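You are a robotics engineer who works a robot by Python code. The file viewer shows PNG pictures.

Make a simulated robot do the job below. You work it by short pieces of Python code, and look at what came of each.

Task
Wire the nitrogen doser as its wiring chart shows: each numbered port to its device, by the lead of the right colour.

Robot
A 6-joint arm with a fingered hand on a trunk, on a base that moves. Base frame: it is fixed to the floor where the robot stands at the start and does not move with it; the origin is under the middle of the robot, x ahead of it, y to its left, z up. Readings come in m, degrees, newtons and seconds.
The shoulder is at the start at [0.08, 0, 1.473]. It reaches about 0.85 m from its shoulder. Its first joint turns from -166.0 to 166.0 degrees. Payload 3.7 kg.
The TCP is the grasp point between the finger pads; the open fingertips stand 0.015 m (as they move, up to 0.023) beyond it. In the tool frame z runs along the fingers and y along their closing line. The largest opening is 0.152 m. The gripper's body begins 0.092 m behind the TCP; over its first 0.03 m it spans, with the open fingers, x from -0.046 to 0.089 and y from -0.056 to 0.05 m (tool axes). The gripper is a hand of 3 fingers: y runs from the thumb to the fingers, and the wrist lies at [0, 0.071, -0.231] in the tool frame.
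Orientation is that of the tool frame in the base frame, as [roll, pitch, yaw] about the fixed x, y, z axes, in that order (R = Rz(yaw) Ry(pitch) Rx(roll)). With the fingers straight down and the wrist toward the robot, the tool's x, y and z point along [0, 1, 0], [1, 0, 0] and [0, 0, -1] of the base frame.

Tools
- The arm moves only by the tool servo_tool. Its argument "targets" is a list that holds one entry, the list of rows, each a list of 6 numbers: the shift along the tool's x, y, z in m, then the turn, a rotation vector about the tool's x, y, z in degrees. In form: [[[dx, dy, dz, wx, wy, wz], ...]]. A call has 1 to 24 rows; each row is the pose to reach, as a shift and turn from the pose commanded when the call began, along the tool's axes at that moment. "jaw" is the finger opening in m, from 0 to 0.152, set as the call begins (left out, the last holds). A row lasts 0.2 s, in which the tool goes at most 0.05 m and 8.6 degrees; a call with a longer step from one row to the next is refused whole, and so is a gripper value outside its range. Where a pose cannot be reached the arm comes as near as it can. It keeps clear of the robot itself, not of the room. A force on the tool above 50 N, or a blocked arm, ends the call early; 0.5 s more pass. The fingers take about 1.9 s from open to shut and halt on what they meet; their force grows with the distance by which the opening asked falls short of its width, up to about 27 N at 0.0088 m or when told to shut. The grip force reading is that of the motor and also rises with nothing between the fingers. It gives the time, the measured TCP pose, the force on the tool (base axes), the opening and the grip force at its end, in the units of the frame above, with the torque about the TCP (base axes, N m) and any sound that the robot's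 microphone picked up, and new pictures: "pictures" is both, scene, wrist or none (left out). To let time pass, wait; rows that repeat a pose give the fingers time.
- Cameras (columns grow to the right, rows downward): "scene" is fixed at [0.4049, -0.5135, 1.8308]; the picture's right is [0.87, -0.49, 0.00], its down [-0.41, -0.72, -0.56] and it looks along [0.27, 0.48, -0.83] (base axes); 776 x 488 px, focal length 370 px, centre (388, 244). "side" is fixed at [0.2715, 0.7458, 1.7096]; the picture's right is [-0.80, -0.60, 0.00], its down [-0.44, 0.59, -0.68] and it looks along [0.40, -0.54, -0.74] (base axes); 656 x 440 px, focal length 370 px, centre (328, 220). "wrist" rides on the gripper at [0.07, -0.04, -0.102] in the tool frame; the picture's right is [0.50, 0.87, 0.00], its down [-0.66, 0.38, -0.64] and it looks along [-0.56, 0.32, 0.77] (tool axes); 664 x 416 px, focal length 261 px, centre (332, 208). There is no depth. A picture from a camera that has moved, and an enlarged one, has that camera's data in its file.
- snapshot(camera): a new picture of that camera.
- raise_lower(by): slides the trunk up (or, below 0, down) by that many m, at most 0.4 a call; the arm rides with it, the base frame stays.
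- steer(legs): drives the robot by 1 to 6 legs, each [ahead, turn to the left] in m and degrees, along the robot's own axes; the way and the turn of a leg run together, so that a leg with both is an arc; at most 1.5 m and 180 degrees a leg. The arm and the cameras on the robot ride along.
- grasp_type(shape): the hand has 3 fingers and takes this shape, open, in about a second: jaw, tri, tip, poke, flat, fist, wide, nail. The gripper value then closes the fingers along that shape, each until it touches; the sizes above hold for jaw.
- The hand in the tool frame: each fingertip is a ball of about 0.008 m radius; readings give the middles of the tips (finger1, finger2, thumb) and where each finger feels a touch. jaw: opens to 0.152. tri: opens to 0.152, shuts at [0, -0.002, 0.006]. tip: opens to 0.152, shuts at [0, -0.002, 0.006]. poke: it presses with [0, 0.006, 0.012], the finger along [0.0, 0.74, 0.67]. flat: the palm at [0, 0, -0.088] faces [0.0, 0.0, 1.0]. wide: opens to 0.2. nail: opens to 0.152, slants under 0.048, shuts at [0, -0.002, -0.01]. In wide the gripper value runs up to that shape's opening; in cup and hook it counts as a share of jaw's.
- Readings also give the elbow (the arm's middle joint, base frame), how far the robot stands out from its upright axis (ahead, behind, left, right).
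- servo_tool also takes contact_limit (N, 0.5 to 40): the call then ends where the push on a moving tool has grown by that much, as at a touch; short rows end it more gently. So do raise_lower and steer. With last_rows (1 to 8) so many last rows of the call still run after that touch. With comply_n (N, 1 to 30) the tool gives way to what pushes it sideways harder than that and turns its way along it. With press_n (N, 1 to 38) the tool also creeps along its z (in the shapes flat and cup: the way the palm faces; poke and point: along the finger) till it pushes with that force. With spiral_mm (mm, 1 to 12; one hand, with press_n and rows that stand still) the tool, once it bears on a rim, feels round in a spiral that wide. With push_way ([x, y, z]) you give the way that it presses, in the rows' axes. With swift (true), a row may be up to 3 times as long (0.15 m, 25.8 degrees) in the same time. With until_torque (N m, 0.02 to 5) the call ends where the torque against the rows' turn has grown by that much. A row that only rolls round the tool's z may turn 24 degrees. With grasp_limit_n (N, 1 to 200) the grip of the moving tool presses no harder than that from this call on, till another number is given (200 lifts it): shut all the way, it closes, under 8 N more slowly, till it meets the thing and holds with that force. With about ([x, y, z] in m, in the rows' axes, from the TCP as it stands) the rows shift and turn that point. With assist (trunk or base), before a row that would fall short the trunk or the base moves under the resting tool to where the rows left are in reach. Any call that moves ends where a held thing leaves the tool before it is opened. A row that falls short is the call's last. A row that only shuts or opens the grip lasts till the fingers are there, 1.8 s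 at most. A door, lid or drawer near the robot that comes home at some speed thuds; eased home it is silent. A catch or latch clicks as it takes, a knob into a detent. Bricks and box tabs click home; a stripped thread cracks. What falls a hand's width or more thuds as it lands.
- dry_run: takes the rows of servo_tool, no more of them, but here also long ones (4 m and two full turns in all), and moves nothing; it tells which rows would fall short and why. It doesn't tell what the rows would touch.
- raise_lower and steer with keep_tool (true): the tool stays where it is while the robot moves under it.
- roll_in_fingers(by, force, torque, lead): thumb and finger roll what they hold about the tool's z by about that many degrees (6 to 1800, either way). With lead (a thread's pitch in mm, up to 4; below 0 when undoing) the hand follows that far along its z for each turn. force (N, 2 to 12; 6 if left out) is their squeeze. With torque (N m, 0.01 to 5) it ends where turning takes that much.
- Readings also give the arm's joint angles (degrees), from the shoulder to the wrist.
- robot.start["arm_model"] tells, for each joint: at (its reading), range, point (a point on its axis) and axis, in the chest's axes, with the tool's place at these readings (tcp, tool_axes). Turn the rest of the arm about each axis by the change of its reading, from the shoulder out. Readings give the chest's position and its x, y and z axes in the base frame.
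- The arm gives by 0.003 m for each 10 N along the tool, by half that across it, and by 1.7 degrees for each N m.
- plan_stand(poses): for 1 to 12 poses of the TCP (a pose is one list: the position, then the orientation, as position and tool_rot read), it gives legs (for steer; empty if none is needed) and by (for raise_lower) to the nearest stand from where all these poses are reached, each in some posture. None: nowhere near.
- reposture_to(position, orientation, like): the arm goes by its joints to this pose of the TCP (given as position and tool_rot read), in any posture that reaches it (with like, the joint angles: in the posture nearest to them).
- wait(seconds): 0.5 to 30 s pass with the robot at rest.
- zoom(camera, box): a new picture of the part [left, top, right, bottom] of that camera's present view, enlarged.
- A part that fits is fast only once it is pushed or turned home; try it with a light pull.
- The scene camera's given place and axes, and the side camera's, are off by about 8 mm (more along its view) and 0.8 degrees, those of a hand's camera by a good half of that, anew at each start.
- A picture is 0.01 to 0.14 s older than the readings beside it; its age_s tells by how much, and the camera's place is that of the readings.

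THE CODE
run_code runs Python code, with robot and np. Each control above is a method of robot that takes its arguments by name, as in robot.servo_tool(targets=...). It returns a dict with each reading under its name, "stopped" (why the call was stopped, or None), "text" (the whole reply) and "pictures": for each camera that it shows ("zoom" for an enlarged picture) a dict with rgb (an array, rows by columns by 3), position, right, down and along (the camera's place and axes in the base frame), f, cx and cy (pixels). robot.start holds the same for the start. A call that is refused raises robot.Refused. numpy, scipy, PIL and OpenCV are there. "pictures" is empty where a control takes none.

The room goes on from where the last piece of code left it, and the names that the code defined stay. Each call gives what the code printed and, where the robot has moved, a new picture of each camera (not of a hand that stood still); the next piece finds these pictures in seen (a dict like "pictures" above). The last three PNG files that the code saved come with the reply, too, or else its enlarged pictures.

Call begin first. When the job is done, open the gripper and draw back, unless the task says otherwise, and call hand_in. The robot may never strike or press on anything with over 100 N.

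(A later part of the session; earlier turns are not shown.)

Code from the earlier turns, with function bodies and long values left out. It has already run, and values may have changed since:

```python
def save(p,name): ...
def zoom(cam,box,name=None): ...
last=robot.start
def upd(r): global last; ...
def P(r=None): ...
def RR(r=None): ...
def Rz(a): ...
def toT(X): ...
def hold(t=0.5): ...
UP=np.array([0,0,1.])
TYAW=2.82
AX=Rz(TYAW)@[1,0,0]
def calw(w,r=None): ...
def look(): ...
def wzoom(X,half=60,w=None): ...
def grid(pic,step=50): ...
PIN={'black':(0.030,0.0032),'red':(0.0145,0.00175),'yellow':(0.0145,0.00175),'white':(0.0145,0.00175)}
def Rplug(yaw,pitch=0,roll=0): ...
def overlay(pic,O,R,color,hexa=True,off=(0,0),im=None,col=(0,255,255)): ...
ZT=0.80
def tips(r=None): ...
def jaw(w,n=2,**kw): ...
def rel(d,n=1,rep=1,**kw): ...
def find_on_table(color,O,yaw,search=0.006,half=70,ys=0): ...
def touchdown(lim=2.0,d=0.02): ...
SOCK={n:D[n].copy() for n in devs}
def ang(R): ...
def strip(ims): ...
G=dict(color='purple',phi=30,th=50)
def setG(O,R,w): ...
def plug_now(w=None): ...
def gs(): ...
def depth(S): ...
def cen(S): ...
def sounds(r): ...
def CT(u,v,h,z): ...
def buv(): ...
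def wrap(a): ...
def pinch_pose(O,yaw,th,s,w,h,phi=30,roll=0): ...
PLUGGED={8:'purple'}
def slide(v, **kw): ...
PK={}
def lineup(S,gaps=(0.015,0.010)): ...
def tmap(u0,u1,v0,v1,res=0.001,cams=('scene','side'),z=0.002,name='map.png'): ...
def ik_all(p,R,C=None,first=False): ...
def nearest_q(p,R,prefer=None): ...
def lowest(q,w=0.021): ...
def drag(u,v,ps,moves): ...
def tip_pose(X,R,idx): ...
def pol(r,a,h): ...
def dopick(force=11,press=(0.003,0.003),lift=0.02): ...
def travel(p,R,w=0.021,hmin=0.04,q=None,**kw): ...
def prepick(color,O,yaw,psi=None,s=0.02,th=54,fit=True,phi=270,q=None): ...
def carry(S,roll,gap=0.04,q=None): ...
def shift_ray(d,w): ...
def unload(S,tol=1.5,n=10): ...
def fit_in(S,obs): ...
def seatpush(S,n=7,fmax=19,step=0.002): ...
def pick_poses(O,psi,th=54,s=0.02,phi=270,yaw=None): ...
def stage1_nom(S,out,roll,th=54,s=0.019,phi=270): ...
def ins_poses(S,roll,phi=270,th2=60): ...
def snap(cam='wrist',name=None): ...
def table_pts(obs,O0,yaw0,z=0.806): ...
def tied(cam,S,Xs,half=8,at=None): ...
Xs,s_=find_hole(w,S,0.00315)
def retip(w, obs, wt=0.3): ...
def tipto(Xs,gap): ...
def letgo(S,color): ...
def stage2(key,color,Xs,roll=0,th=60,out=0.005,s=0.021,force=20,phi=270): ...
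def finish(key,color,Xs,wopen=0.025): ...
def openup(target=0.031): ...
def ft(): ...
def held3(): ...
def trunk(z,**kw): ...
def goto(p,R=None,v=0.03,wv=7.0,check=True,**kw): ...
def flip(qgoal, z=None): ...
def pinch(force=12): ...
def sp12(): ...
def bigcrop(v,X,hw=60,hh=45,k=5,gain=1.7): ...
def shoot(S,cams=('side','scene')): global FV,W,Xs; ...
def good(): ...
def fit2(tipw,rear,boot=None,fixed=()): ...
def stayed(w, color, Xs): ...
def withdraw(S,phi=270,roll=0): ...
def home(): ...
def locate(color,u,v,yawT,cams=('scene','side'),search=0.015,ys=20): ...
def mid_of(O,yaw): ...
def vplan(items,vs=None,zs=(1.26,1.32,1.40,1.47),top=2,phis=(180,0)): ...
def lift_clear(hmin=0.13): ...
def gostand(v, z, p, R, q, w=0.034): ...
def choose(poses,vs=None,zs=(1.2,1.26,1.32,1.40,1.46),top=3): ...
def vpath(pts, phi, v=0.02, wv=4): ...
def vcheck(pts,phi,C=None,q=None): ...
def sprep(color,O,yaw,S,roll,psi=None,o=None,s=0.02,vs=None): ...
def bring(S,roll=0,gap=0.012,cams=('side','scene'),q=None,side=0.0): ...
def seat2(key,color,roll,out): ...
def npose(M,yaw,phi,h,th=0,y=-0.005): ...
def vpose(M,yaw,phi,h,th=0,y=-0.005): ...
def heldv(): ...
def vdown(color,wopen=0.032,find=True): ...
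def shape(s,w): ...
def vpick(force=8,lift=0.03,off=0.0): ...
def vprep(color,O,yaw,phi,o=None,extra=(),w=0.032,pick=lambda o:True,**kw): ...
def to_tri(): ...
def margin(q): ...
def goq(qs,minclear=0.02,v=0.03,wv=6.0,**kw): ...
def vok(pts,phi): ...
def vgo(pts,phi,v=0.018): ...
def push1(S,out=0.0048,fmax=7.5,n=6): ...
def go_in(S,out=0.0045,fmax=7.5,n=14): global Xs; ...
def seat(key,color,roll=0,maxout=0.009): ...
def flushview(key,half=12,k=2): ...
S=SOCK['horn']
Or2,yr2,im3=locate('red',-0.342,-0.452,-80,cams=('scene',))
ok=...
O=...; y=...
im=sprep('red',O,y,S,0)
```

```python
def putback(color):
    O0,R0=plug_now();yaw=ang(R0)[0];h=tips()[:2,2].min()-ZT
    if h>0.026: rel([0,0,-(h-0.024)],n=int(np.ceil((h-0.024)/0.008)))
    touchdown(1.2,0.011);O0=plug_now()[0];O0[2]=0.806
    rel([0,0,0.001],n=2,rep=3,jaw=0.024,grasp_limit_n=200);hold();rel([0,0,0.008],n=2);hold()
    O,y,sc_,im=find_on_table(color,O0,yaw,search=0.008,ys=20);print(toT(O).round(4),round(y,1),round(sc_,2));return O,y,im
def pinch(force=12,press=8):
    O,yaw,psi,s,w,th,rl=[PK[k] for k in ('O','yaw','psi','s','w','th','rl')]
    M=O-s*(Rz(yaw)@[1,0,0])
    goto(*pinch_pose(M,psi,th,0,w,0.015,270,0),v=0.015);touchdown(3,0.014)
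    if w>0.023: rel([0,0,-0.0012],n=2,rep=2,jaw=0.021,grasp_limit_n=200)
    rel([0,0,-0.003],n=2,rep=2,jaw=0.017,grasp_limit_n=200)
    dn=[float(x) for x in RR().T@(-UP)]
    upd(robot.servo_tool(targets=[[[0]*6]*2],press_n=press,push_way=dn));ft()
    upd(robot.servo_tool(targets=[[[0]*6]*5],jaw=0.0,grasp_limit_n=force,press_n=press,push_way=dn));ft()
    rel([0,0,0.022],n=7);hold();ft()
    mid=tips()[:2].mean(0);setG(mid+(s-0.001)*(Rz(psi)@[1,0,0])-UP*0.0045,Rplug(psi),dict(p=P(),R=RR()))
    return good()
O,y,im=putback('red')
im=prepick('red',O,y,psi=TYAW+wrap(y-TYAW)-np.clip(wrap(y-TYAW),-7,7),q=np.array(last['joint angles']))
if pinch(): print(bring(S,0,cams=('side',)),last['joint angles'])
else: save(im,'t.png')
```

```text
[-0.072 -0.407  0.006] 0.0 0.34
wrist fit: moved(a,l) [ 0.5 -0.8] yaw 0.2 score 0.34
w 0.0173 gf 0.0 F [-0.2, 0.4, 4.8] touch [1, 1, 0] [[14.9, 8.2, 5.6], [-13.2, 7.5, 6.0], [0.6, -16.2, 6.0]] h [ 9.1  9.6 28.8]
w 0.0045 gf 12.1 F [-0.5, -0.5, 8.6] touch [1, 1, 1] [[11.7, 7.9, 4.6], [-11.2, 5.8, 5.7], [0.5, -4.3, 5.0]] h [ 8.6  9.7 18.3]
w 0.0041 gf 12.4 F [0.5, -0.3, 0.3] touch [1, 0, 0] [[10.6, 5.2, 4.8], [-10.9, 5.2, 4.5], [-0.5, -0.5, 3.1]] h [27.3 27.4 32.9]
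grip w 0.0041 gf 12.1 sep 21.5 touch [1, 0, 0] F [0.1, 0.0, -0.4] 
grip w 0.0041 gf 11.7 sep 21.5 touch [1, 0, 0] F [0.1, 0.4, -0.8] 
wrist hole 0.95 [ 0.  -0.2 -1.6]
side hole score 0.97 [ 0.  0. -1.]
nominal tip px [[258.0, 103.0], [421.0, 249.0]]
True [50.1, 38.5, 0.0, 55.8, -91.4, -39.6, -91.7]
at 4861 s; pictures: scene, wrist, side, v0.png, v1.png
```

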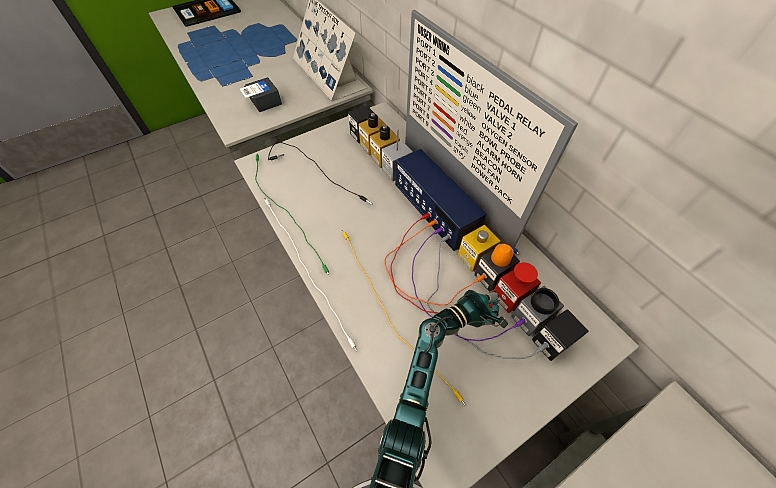

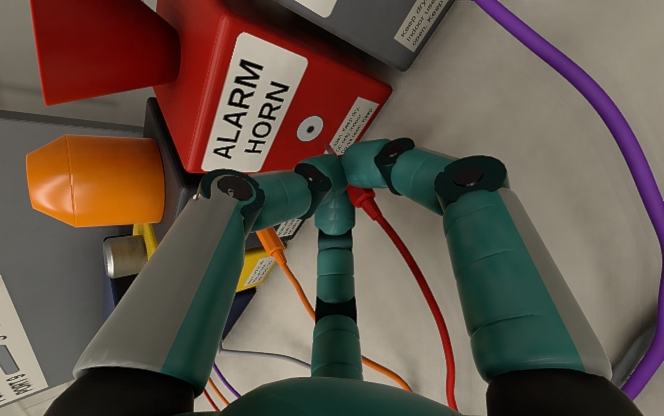

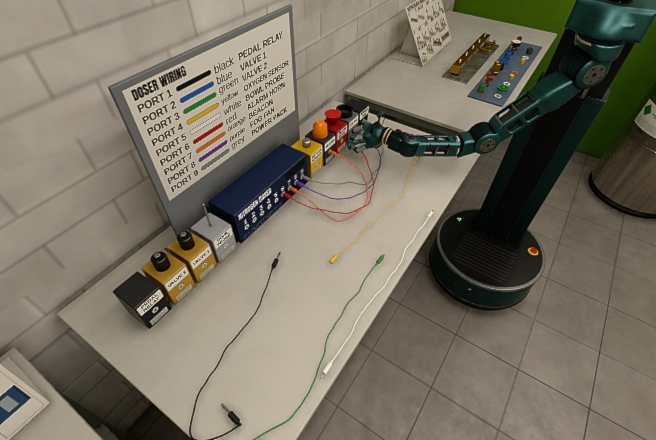

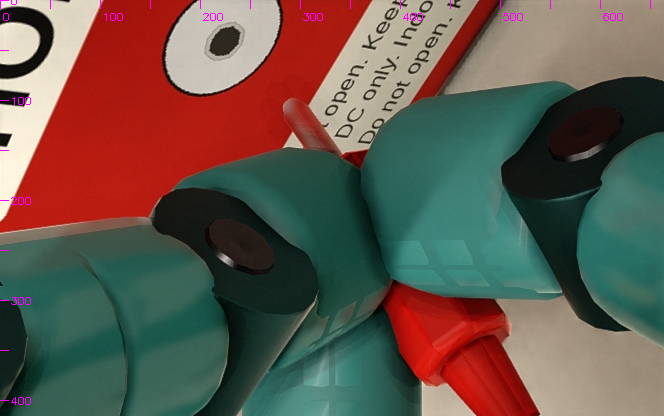

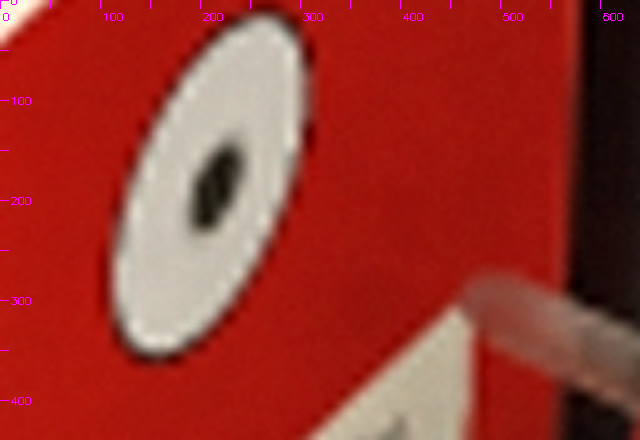

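```python
ov=fit2((288,104),(471,355),fixed=[(0,464,295)])
ims=go_in(S,out=0.0058,fmax=6.5)
if -depth(Xs)<0.008:
    w=letgo(Xs,'red');out,sc_=stayed(w,'red',Xs);ims[0]=overlay(w,Xs-AX*out,Rplug(TYAW),'red')
save(strip([ov]+ims),'t.png')
```

```text
res [-0.   0.6 -0.7 -0.7  1.2 -0.4  0.1  1.8 -0.6] yaw,pitch [ 1.3 -0.9] lat,up,skew,s [  1.    6.5  -1.9 -16.9]
grip w 0.0041 gf 11.8 sep 21.5 touch [1, 0, 0] F [-0.7, 0.7, -1.0] 
aim: hole score 0.95 seen-nominal [ 0.   0.5 -1.1] gap 7.1 err(l,up) [ 0.27 -0.36] axis [ 3.  -0.1]
front-to-face 13.0 F(a,l,u) [-0.8 -0.6  0.6] w 0.0041 12.2 {} 
front-to-face 12.9 F(a,l,u) [-1.   1.2 -1.4] w 0.0041 11.9 {} 
front-to-face 11.7 F(a,l,u) [-2.4 -0.4 -0.9] w 0.0041 12.4 {} 
front-to-face 10.5 F(a,l,u) [-4.   1.   0.1] w 0.0041 12.2 {} 
front-to-face 9.7 F(a,l,u) [-4.1 -0.6 -0.8] w 0.0041 11.3 {} 
front-to-face 7.4 F(a,l,u) [-3.7 -0.6 -0.4] w 0.0041 11.9 {} 
front-to-face 6.9 F(a,l,u) [-4.4  0.2  0.2] w 0.0041 12.3 {} 
front-to-face 6.6 F(a,l,u) [-6.4 -0.1  0.5] w 0.0041 12.3 {} 
front-to-face 5.5 F(a,l,u) [-7.4 -0.6  0.7] w 0.0042 11.6 {} 
grip w 0.0042 gf 11.6 sep 21.5 touch [1, 0, 0] F [-7.4, -1.0, 0.7] 
grip w 0.0041 gf 12.3 sep 21.5 touch [1, 0, 0] F [-0.9, -0.2, 1.3] 
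grip w 0.0156 gf 0.1 sep 28.1 touch None F [-0.5, -0.7, 0.8] 
grip w 0.014 gf 0.0 sep 26.3 touch [0, 1, 0] F [0.9, 0.3, -0.5] 
grip w 0.0203 gf 0.0 sep 32.7 touch None F [0.2, 0.4, -0.3] 
out 6.5 score 0.37
at 4876 s; pictures: scene, wrist, side, t.png
```

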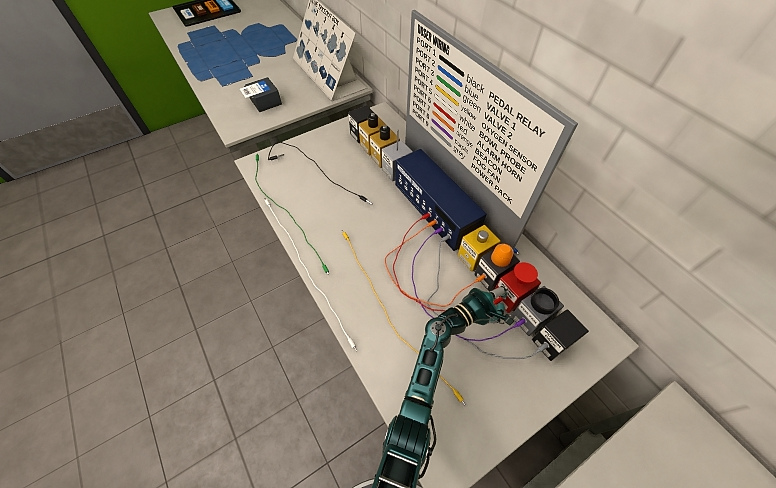

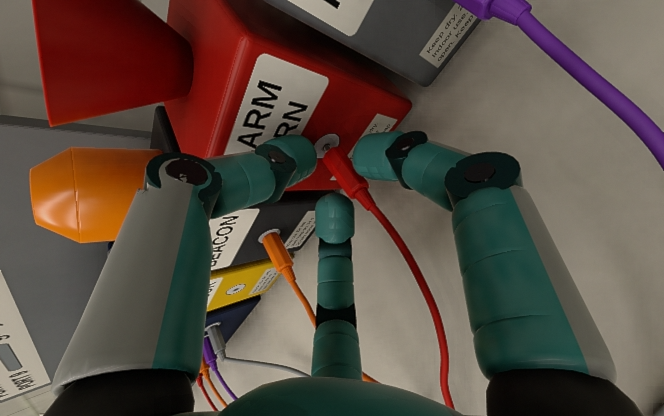

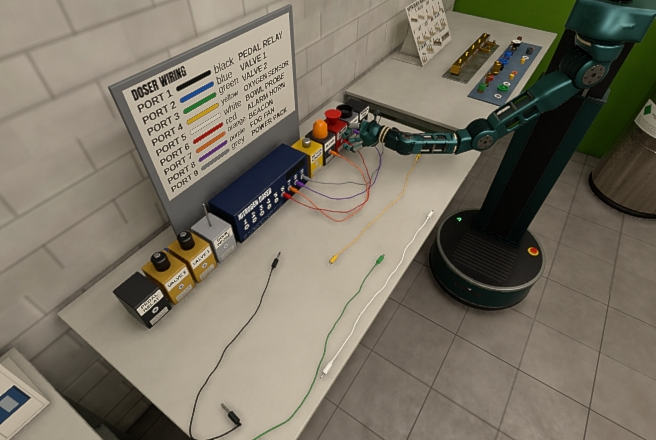

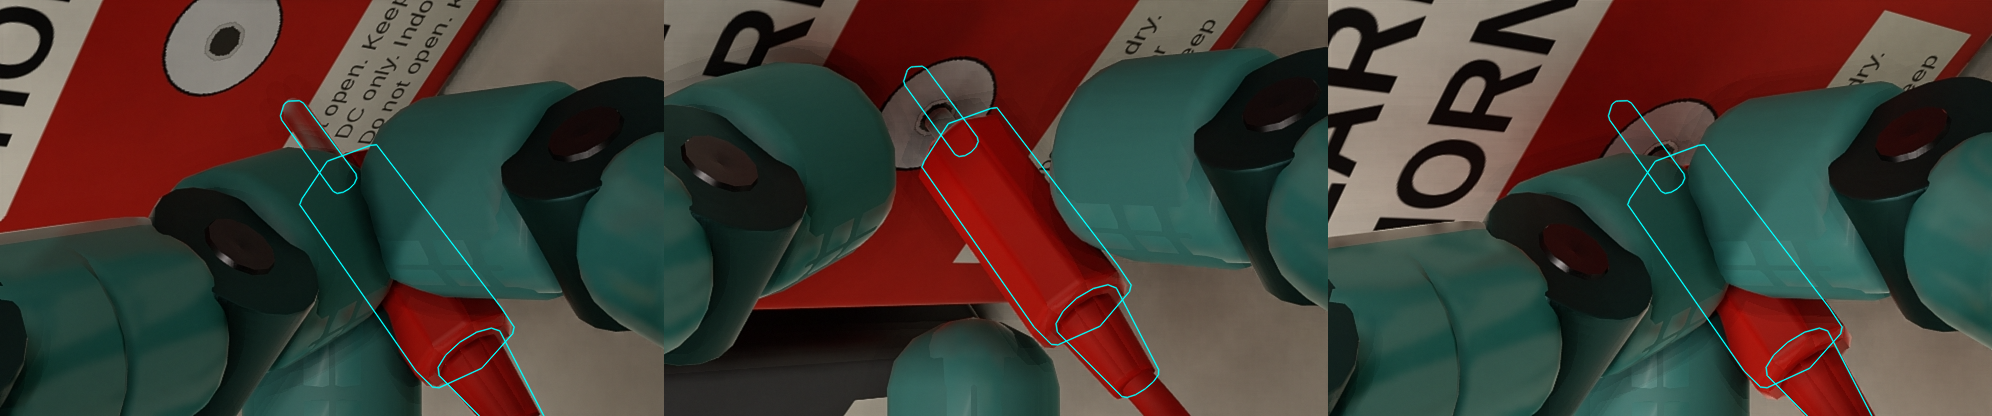

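```python
ok,im=seat2('horn','red',0,0.0065);print(ok)
if ok:
    withdraw(Xs);rel(UP*0.07-AX*0.05,n=4)
    Ob,yb,im2=locate('black',-0.131,0.172,-73)
    im3=vprep('black',Ob,yb,0,w=0.034,pick=lambda o:o[7][0][6]>0 and o[7][0][0]<123,vs=[0.1,0.2,0.3],zs=(1.26,1.32,1.40))
    save(flushview('horn'),'t.png');print(vpick(),last['joint angles'])
else: save(im,'t.png')
```

```text
clear (0.0102, 'devR', 12) (28.8, 31.1, 8.1)
grip w 0.0203 gf 0.1 sep 32.7 touch None F [-0.3, 0.4, -1.0] 
grip w 0.0117 gf 8.0 sep 20.4 touch [1, 1, 1] F [1.2, -0.1, 1.8] 
grip w 0.0123 gf 20.8 sep 20.0 touch [1, 1, 1] F [3.0, 1.2, 2.8] 
[[-29.1, -9.4, -5.3], [-27.9, 10.6, -6.0], [-19.6, 0.9, 11.8]]
[-25.4   0.8  -0. ] F [1.2 0.1 2. ] w 0.0122 19.7 [1, 1, 1] [] 
[-25.2  -0.2   0.8] F [-3.3  0.4  4.1] w 0.0123 20.0 [1, 1, 1] [] 
[-25.2   1.8   1.6] F [-6.9  0.5  3.4] w 0.0123 20.4 [1, 1, 1] [] 
[-23.8   0.3   2.8] F [-8.4  0.1  2.5] w 0.0123 20.1 [1, 1, 1] [] 
[-23.2   0.9   2.8] F [-10.9  -1.3   2.8] w 0.0124 20.1 [1, 1, 1] [] 
[-20.8   0.8   1.2] F [-9.1 -1.3  3.7] w 0.0124 20.2 [1, 1, 1] ['heard: snap'] 
press [-19.1   1.2   1.8] [-10.9  -2.    1.9] []
pull [-18.9  -0.    2.7] [1.8 3.2 0.8]
grip w 0.0258 gf 0.0 sep 35.5 touch [0, 0, 1] F [-3.4, -1.5, -0.3] 
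True
grip w 0.0278 gf 0.1 sep 35.5 touch [0, 0, 1] F [-2.5, 0.3, 0.4] 
F [-1.0, 0.4, 1.0] None
scene [0.7942 0.2998 0.806 ] -67.8 0.3
side [0.7945 0.2989 0.806 ] -67.5 0.33
black [-0.1309  0.167   0.006 ] -67.5
(np.float64(26.7), np.float64(-0.664), 0.3, 1.26, 31, 0.1501) [116.  42.   0.  71.  28. -84. 138.]
base [-0.656  0.286 89.88 ] 
wrist fit [-3.6 -2.8] -72.4 0.25
w 0.0177 gf 7.9 F [0.5, 0.1, 2.7] touch [1, 1, 1] [[11.5, 6.6, -10.8], [-13.0, 7.7, -10.4], [-0.4, -17.4, -10.6]] h [7.7 7.3 7.5]
w 0.0156 gf 5.8 F [-0.5, 0.5, 0.4] touch [1, 1, 1] [[11.5, 6.6, -10.8], [-12.7, 7.8, -10.1], [0.3, -16.9, -9.7]] h [36.1 35.4 35. ]
True [114.0, 36.8, 0.0, 71.2, 24.6, -76.4, 142.1]
at 4932 s; pictures: scene, wrist, side, t.png
```

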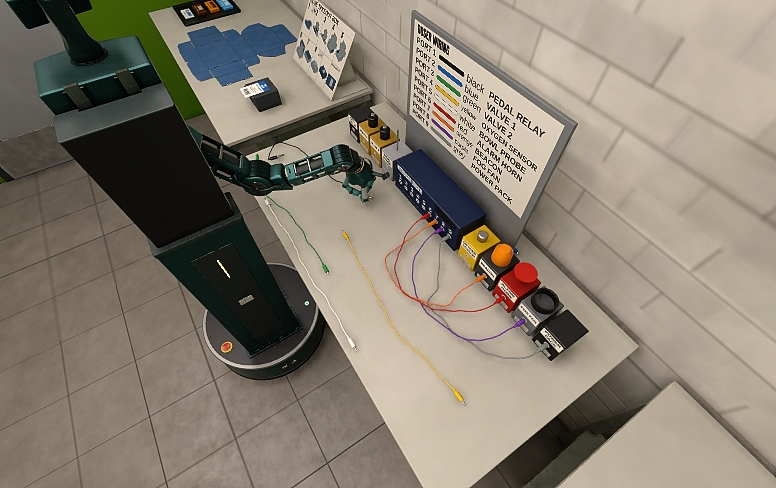

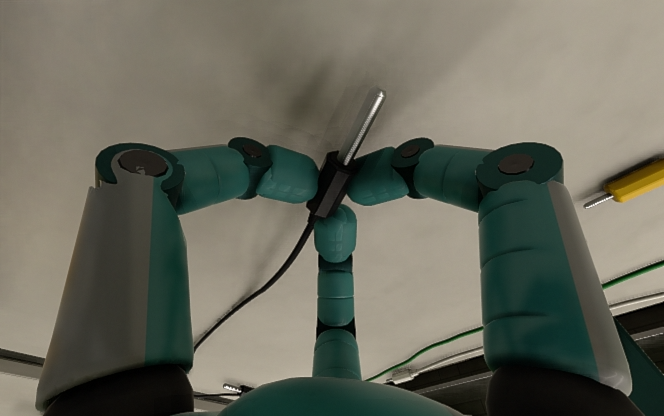

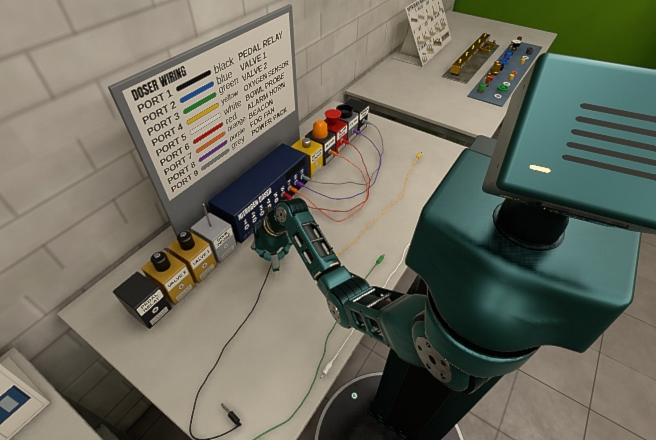

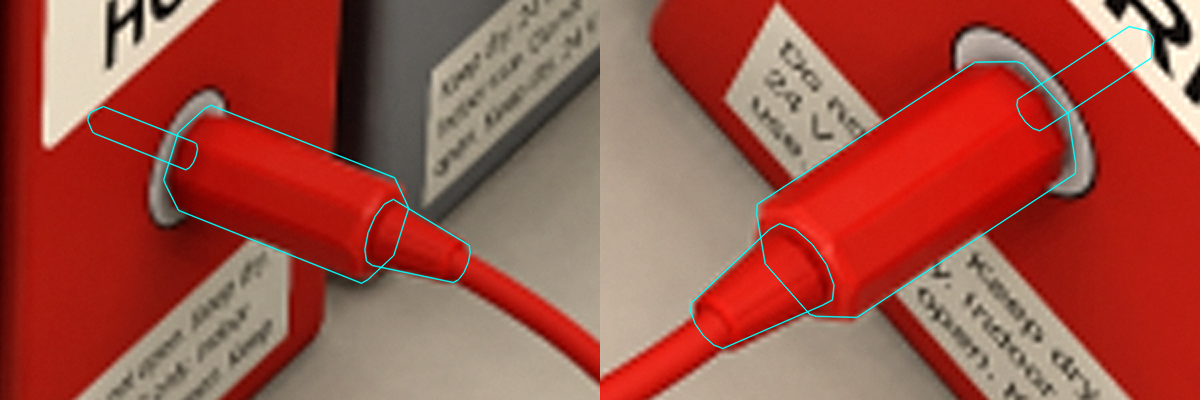

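```python
def finish(key,color,Xs):
    S=Xs
    r=rel(AX*0.002,n=2,rep=1,contact_limit=5);print('press',cen(S).round(1),(np.array(r['contact_force'])@Rz(TYAW)).round(1),sounds(r))
    for i in range(10):
        F=np.array(last['contact_force'])@Rz(TYAW)
        if F[0]>1.0: break
        r=rel(-AX*min(0.003,max(0.0012,(1.0-F[0])*0.0003)),n=2,rep=1)
        if sounds(r): print(sounds(r))
    print('pull',cen(S).round(1),(np.array(last['contact_force'])@Rz(TYAW)).round(1))
    jaw(max(0.02,last['gripper_width']+0.007),5,grasp_limit_n=200);gs()
    PLUGGED[key]=color
    w1=calw(zoom('wrist',[275,120,395,210]))
    return np.clip(overlay(w1,S,Rplug(TYAW),color)*1.4,0,255).astype(np.uint8)
trunk(1.42)
ok=vgo([(-0.25,0.22,0.17,-75,0),(-0.335,0.26,0.15,-75,0)],0)
if ok: slide(0.06);ft();ok=heldv() and vgo([(-0.338,0.02,0.03,-80,0)],0,v=0.012)
if ok: Ob,yb,im=vdown('black',wopen=0.034)
tmap(-0.47,0.0,-0.35,0.66,0.0009,cams=('scene',))
```

```text
(-0.25, 0.22, 0.17) F [-0.1, 0.0, -0.4] gf 5.7 [116, 16, 0, 102, 25, -85, 144]
(-0.335, 0.26, 0.15) F [-0.2, 0.1, -0.5] gf 5.2 [116, 0, 0, 118, 25, -86, 144]
base [-0.67   0.066 88.18 ] 
w 0.0155 gf 5.9 F [-0.1, 0.1, -0.5] touch [1, 1, 1] [[10.5, 7.9, -10.7], [-13.4, 6.4, -9.9], [0.3, -16.9, -9.7]] h [150.2 149.6 149.3]
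(-0.338, 0.02, 0.03) F [-0.2, -0.4, -0.6] gf 6.0 [117, -2, 0, 93, 28, -61, 134]
down [11.7  8.8  8.7] True
grip w 0.0329 gf 0.0 sep 43.1 touch None F [-0.3, 0.6, 0.6] 
black [-0.3319  0.0047  0.0065] -69.4 0.29
at 4952 s; pictures: scene, wrist, side, map.png
```

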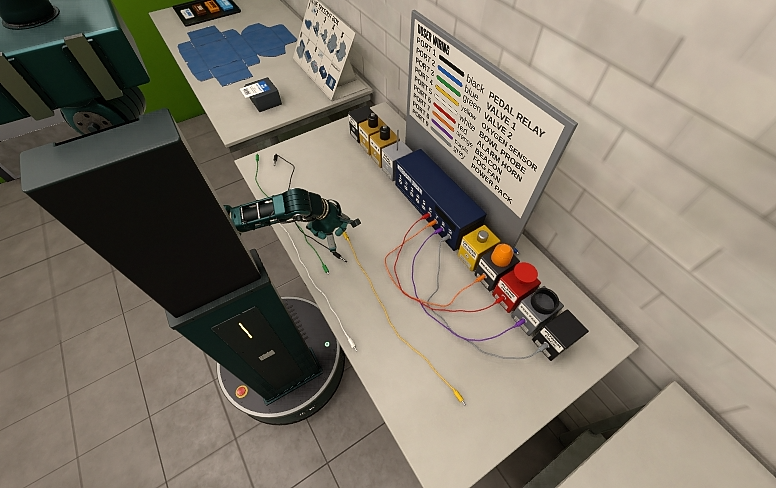

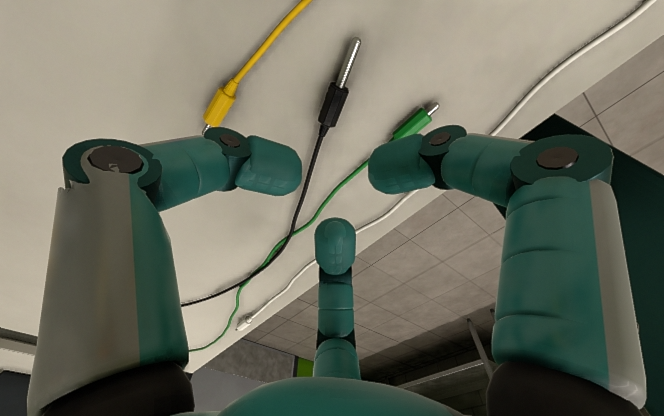

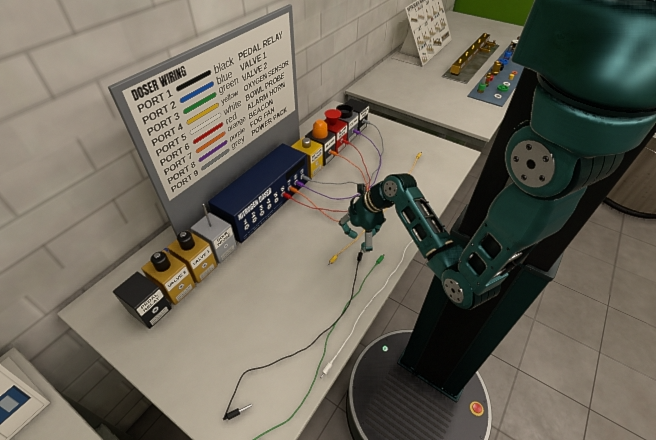

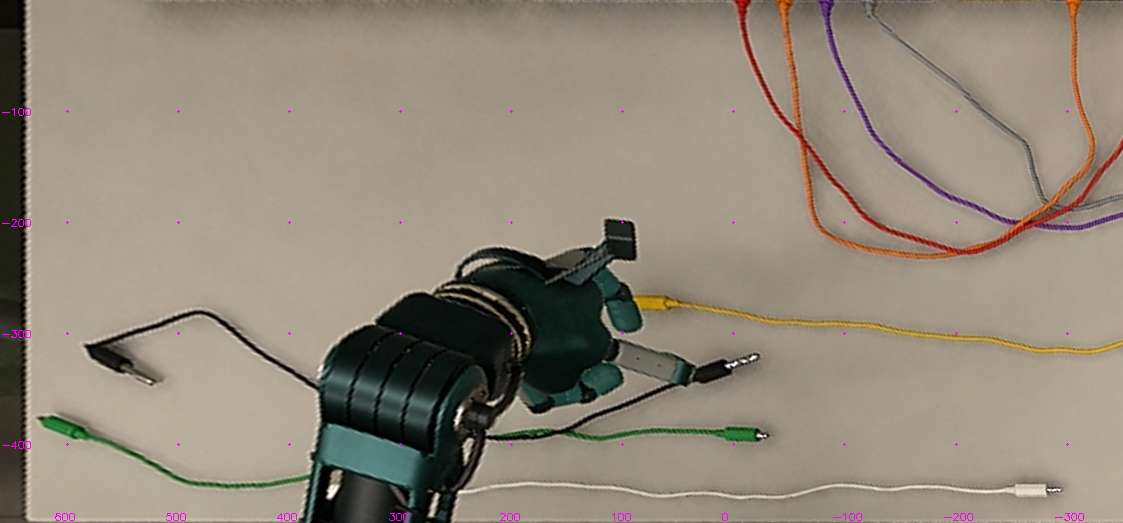

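```python
Ow,yw,im2=locate('white',-0.441,-0.281,-90,cams=('scene',));save(im2,'t.png')
Mw=mid_of(Ow,yw)
for phi in (0,180):
    o=choose([vpose(Mw,yw,phi,h) for h in (0.08,0.01)],vs=np.arange(-0.7,0.0,0.05),zs=(1.40,1.46),top=0)
    for x in o[:3]+[x for x in o if x[7][0][6]>0][:3]: print(phi,np.round(x[:6],2),x[7][0].round(),x[7][1].round())
```

```text
scene [ 0.5072 -0.1631  0.806 ] -87.7 0.21
white [-0.4405 -0.2802  0.006 ] -87.7
0 [28.5  -0.67 -0.45  1.46 34.    0.18] [  54.  -19.    0.  111.  -25.  -60. -138.] [  54.  -16.    0.   94.  -30.  -47. -130.]
0 [28.3  -0.67 -0.5   1.46 40.    0.18] [  43.  -14.    0.  107.  -30.  -66. -128.] [  43.  -11.    0.   89.  -35.  -54. -119.]
0 [28.2  -0.67 -0.55  1.4  33.    0.18] [  35.   -7.    0.  114.  -32.  -82. -129.] [  35.   -7.    0.   99.  -34.  -69. -120.]
0 [18.9  -0.67 -0.25  1.4  20.    0.18] [120. -20.   0. 125.  21. -71. 147.] [120. -20.   0. 109.  24. -57. 141.]
0 [18.9  -0.67 -0.25  1.46 20.    0.18] [120. -20.   0. 112.  23. -59. 142.] [120. -17.   0.  94.  28. -45. 134.]
0 [11.5  -0.67 -0.3   1.46 13.    0.18] [105. -23.   0. 114.  13. -52. 159.] [105. -21.   0.  97.  17. -38. 154.]
180 [ 0.4  -0.67 -0.65  1.46  3.    0.18] [  43.   24.    0.   60.   30. -111.   50.] [ 43.  37.   0.  18.  27. -86.  36.]
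180 [-17.1   -0.67  -0.05   1.46 -17.     0.18] [ 133.   23.    0.   61.  -29. -113.  -49.] [133.  33.   0.  26. -26. -90. -37.]
180 [ 0.4  -0.67 -0.65  1.46  3.    0.18] [  43.   24.    0.   60.   30. -111.   50.] [ 43.  37.   0.  18.  27. -86.  36.]
at 4952 s; pictures: t.png
```

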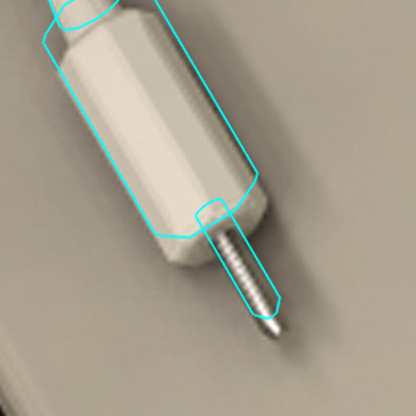

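```python
Ow=Ow+0.003*(Rz(yw)@[1,0,0])
im=vprep('white',Ow,yw,0,pick=lambda o:o[7][0][6]>0,vs=[-0.27],zs=(1.46,));save(im,'t.png');print(last['joint angles'],toT(PK['O']),PK['yaw'])
```

```text
(np.float64(23.9), np.float64(-0.67), -0.27, 1.46, 25, 0.1805) [116. -21.   0. 113.  20. -56. 147.]
via QT
base [-0.663 -0.275 90.78 ] 
wrist fit [-4.8 -4.3] -87.9 0.0
fit not used
[118.6, -20.1, 0.0, 102.6, 22.9, -48.3, 142.8] [-0.4405 -0.2832  0.006 ] -87.69628823015987
at 4963 s; pictures: scene, wrist, side, t.png
```

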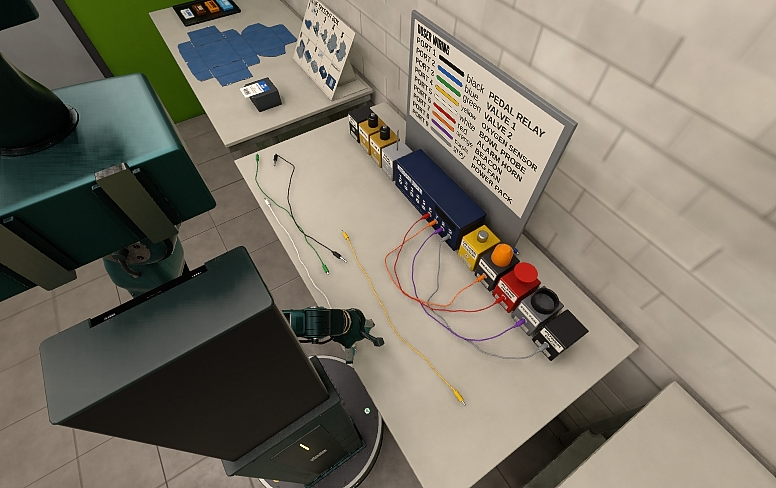

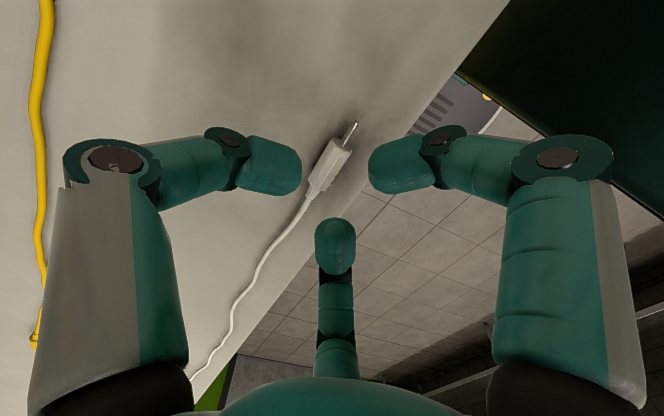

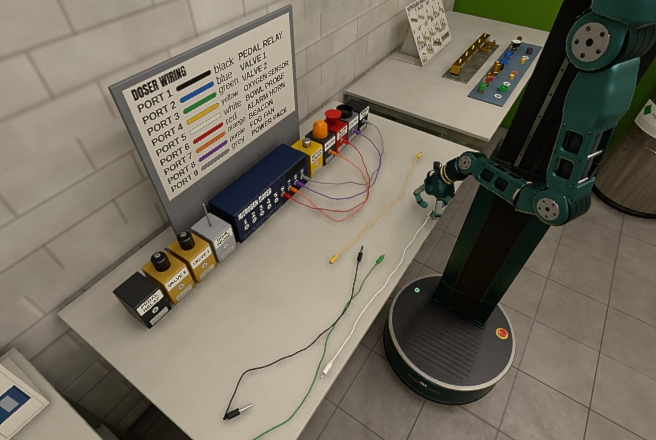

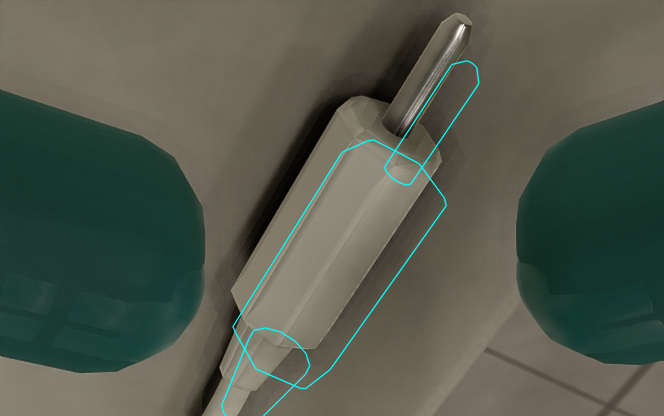

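```python
import inspect, types
tmap(-0.5,0.26,-0.74,0.68,res=0.001)
w=snap('wrist','w.png')
print(last['joint angles'],buv(),last['chest position'])
```

```text
[118.6, -20.1, 0.0, 102.6, 22.9, -48.3, 142.8] [-0.6629 -0.2748 90.78  ] [0.2836, -0.1652, 1.4576]
at 4963 s; pictures: map.png, w.png
```

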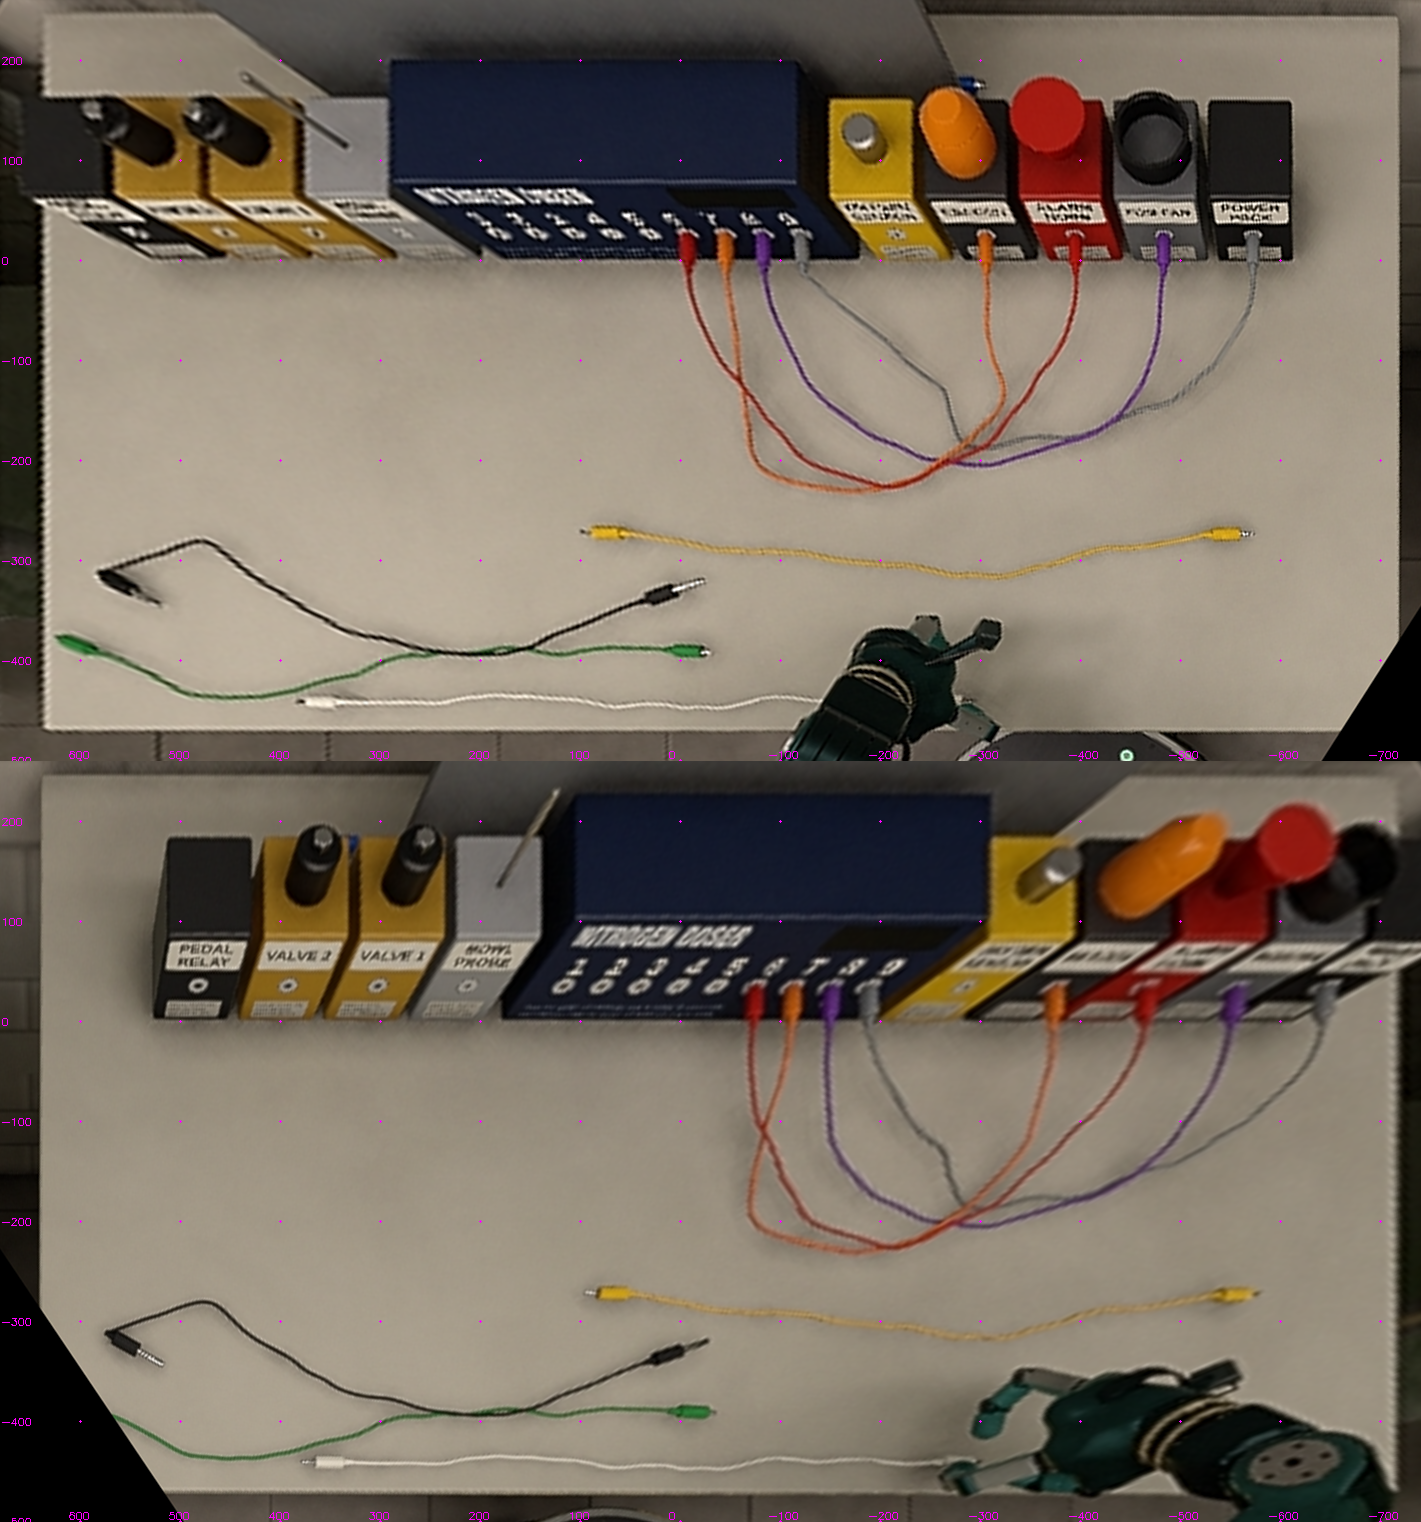

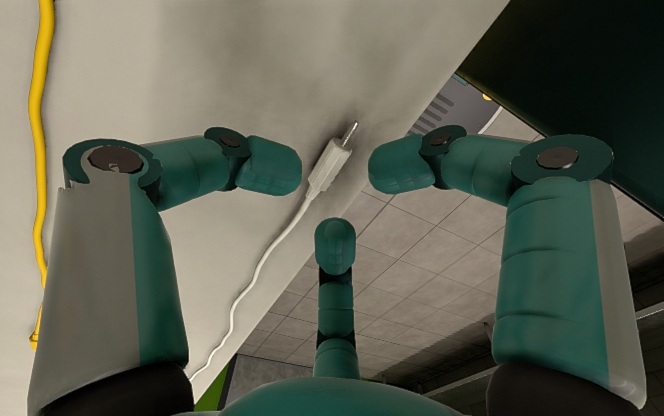

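```python
w=look();z=wzoom(np.array(PK['O'])-0.012*(Rz(PK['yaw'])@[1,0,0]),60,w)
save(grid(overlay(z,PK['O'],Rplug(PK['yaw']),'white')),'t.png')
print(PIN)
```

```text
{'black': (0.03, 0.0032), 'red': (0.0145, 0.00175), 'yellow': (0.0145, 0.00175), 'white': (0.0145, 0.00175), 'purple': (0.0095, 0.00275), 'orange': (0.0095, 0.00275), 'green': (0.0095, 0.00275), 'blue': (0.0095, 0.00275), 'grey': (0.0095, 0.00275)}
at 4963 s; pictures: t.png
```

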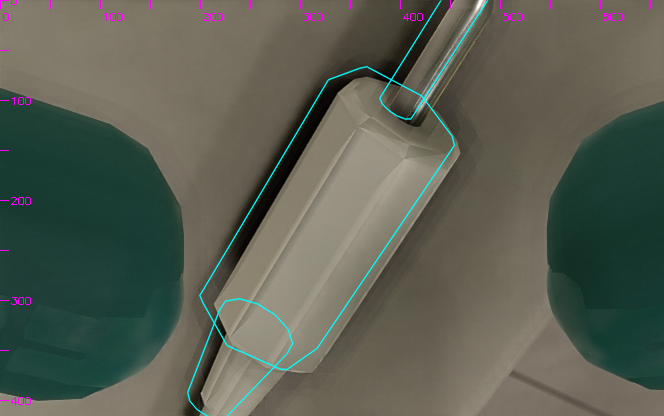

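```python
PK['O']=PK['O']-AX*0.001
G['color']='white'
print(vpick())
vcheck([(-0.44,-0.27,0.12,-90,0),(-0.40,-0.25,0.22,-80,0),(-0.33,-0.15,0.27,-60,0),(-0.25,-0.02,0.27,-30,0),(-0.2,0.04,0.15,0,10),(-0.16,0.04,0.05,0,15),(-0.10,0.04,0.025,0,15)],0)
```

```text
w 0.0174 gf 7.7 F [0.0, 0.1, 1.7] touch [1, 1, 1] [[11.3, 6.1, -12.4], [-12.6, 7.0, -11.7], [-0.5, -18.1, -11.5]] h [10.   9.3  9.1]
w 0.0157 gf 8.0 F [-0.5, 0.3, -0.4] touch [1, 1, 1] [[11.3, 6.2, -10.7], [-13.2, 6.7, -11.4], [0.2, -16.1, -9.8]] h [37.9 38.5 36.9]
True
(-0.44, -0.27, 0.12) [119, -22, 0, 122, 19, -65, 150] err 0.0000 margin 22 (0.194, 'table')
(-0.4, -0.25, 0.22) [111, -11, 0, 137, 19, -90, 156] err 0.0000 margin 10 (0.294, 'table')
(-0.33, -0.15, 0.27) [90, 5, 0, 132, 19, -101, 160] err 0.0000 margin 12 (0.2766, 'table')
(-0.25, -0.02, 0.27) [75, 23, 0, 105, 27, -96, 146] err 0.0000 margin 19 (0.2633, 'doser')
(-0.2, 0.04, 0.15) [71, 28, 0, 69, 35, -75, 104] err 0.0000 margin 40 (0.1504, 'doser')
(-0.16, 0.04, 0.05) [72, 54, 0, 2, 65, -33, 52] err 0.0120 margin 0 (0.0545, 'doser')
(-0.1, 0.04, 0.025) [74, 50, 0, 2, 51, -34, 67] err 0.0793 margin 0 (0.0906, 'doser')
at 4971 s; pictures: scene, wrist, side
```

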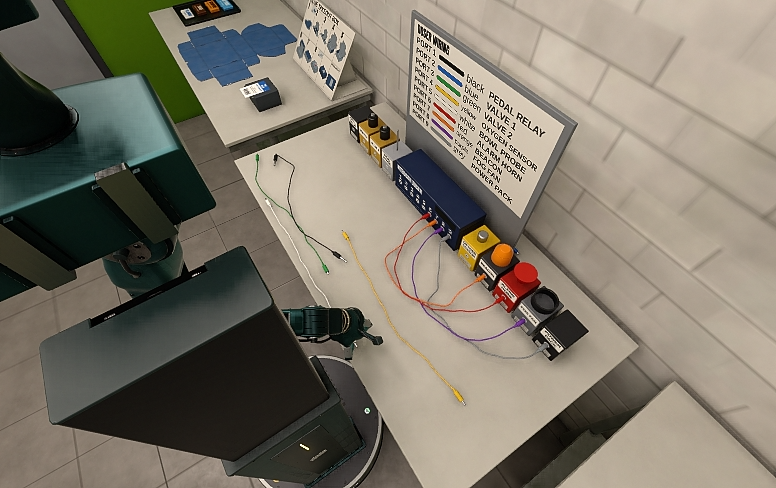

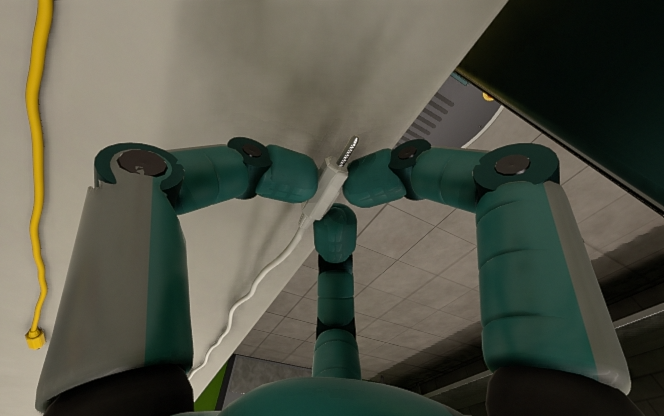

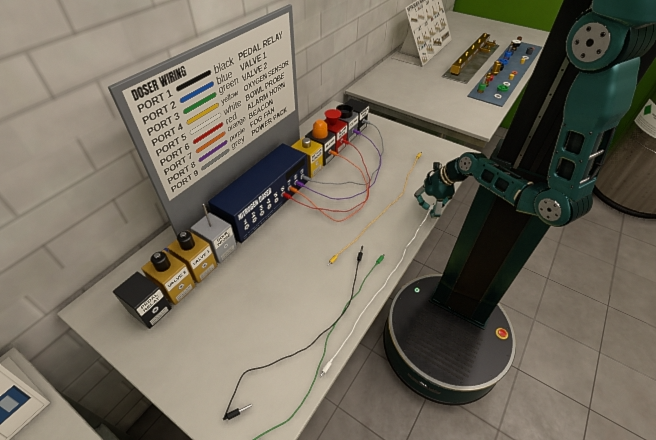

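```python
ok=vgo([(-0.435,-0.255,0.12,-90,0),(-0.38,-0.20,0.24,-80,0),(-0.30,-0.10,0.30,-55,5),(-0.22,0.0,0.32,-30,8),(-0.19,0.04,0.30,-15,12)],0)
print(ok)
vcheck([(-0.19,0.04,0.17,-15,12),(-0.16,0.045,0.08,-5,15),(-0.12,0.045,0.04,0,17),(-0.10,0.045,0.022,0,17)],0,C=CT(*buv(),1.33))
```

```text
BAD (-0.38, -0.2, 0.24) [ 97.  -7.   0. 138.  10. -92. 168.] 0.0 4 (0.3059, 'table', 26)
False
(-0.19, 0.04, 0.17) [68, 32, 0, 93, 24, -91, 132] err 0.0000 margin 24 (0.1592, 'doser')
(-0.16, 0.045, 0.08) [70, 32, 0, 73, 30, -75, 111] err 0.0000 margin 40 (0.1089, 'doser')
(-0.12, 0.045, 0.04) [72, 40, 0, 49, 36, -64, 94] err 0.0000 margin 47 (0.0633, 'doser')
(-0.1, 0.045, 0.022) [73, 50, 0, 25, 42, -54, 83] err 0.0000 margin 23 (0.0401, 'doser')
at 4971 s; pictures: none, as the robot has not moved
```

```python
pts=[(-0.435,-0.255,0.12,-85,0),(-0.38,-0.20,0.24,-62,0),(-0.30,-0.10,0.30,-40,3),(-0.22,0.0,0.32,-20,6),(-0.19,0.04,0.30,-12,10)]
vcheck(pts,0)
ok=vgo(pts,0)
print(ok)
```

```text
(-0.435, -0.255, 0.12) [115, -22, 0, 122, 20, -66, 148] err 0.0000 margin 24 (0.194, 'table')
(-0.38, -0.2, 0.24) [102, -5, 0, 137, 24, -98, 151] err 0.0000 margin 10 (0.3, 'table')
(-0.3, -0.1, 0.3) [83, 15, 0, 127, 25, -107, 151] err 0.0000 margin 8 (0.2753, 'table')
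(-0.22, 0.0, 0.32) [73, 31, 0, 103, 28, -102, 139] err 0.0000 margin 13 (0.2498, 'chart')
(-0.19, 0.04, 0.3) [69, 34, 0, 92, 28, -93, 129] err 0.0000 margin 22 (0.2297, 'chart')
(-0.435, -0.255, 0.12) F [0.5, -0.2, 0.1] gf 8.1 [115, -22, 0, 122, 20, -65, 148]
(-0.38, -0.2, 0.24) F [-0.7, -0.8, -0.4] gf 8.1 [102, -6, 0, 137, 24, -97, 151]
(-0.3, -0.1, 0.3) F [-0.1, 0.1, 0.1] gf 7.5 [84, 15, 0, 127, 25, -107, 151]
(-0.22, 0.0, 0.32) F [0.1, 0.5, 0.0] gf 8.1 [73, 30, 0, 104, 28, -102, 139]
(-0.19, 0.04, 0.3) F [-0.9, -0.5, -0.1] gf 7.8 [69, 34, 0, 91, 28, -94, 129]
True
at 4980 s; pictures: scene, wrist, side
```

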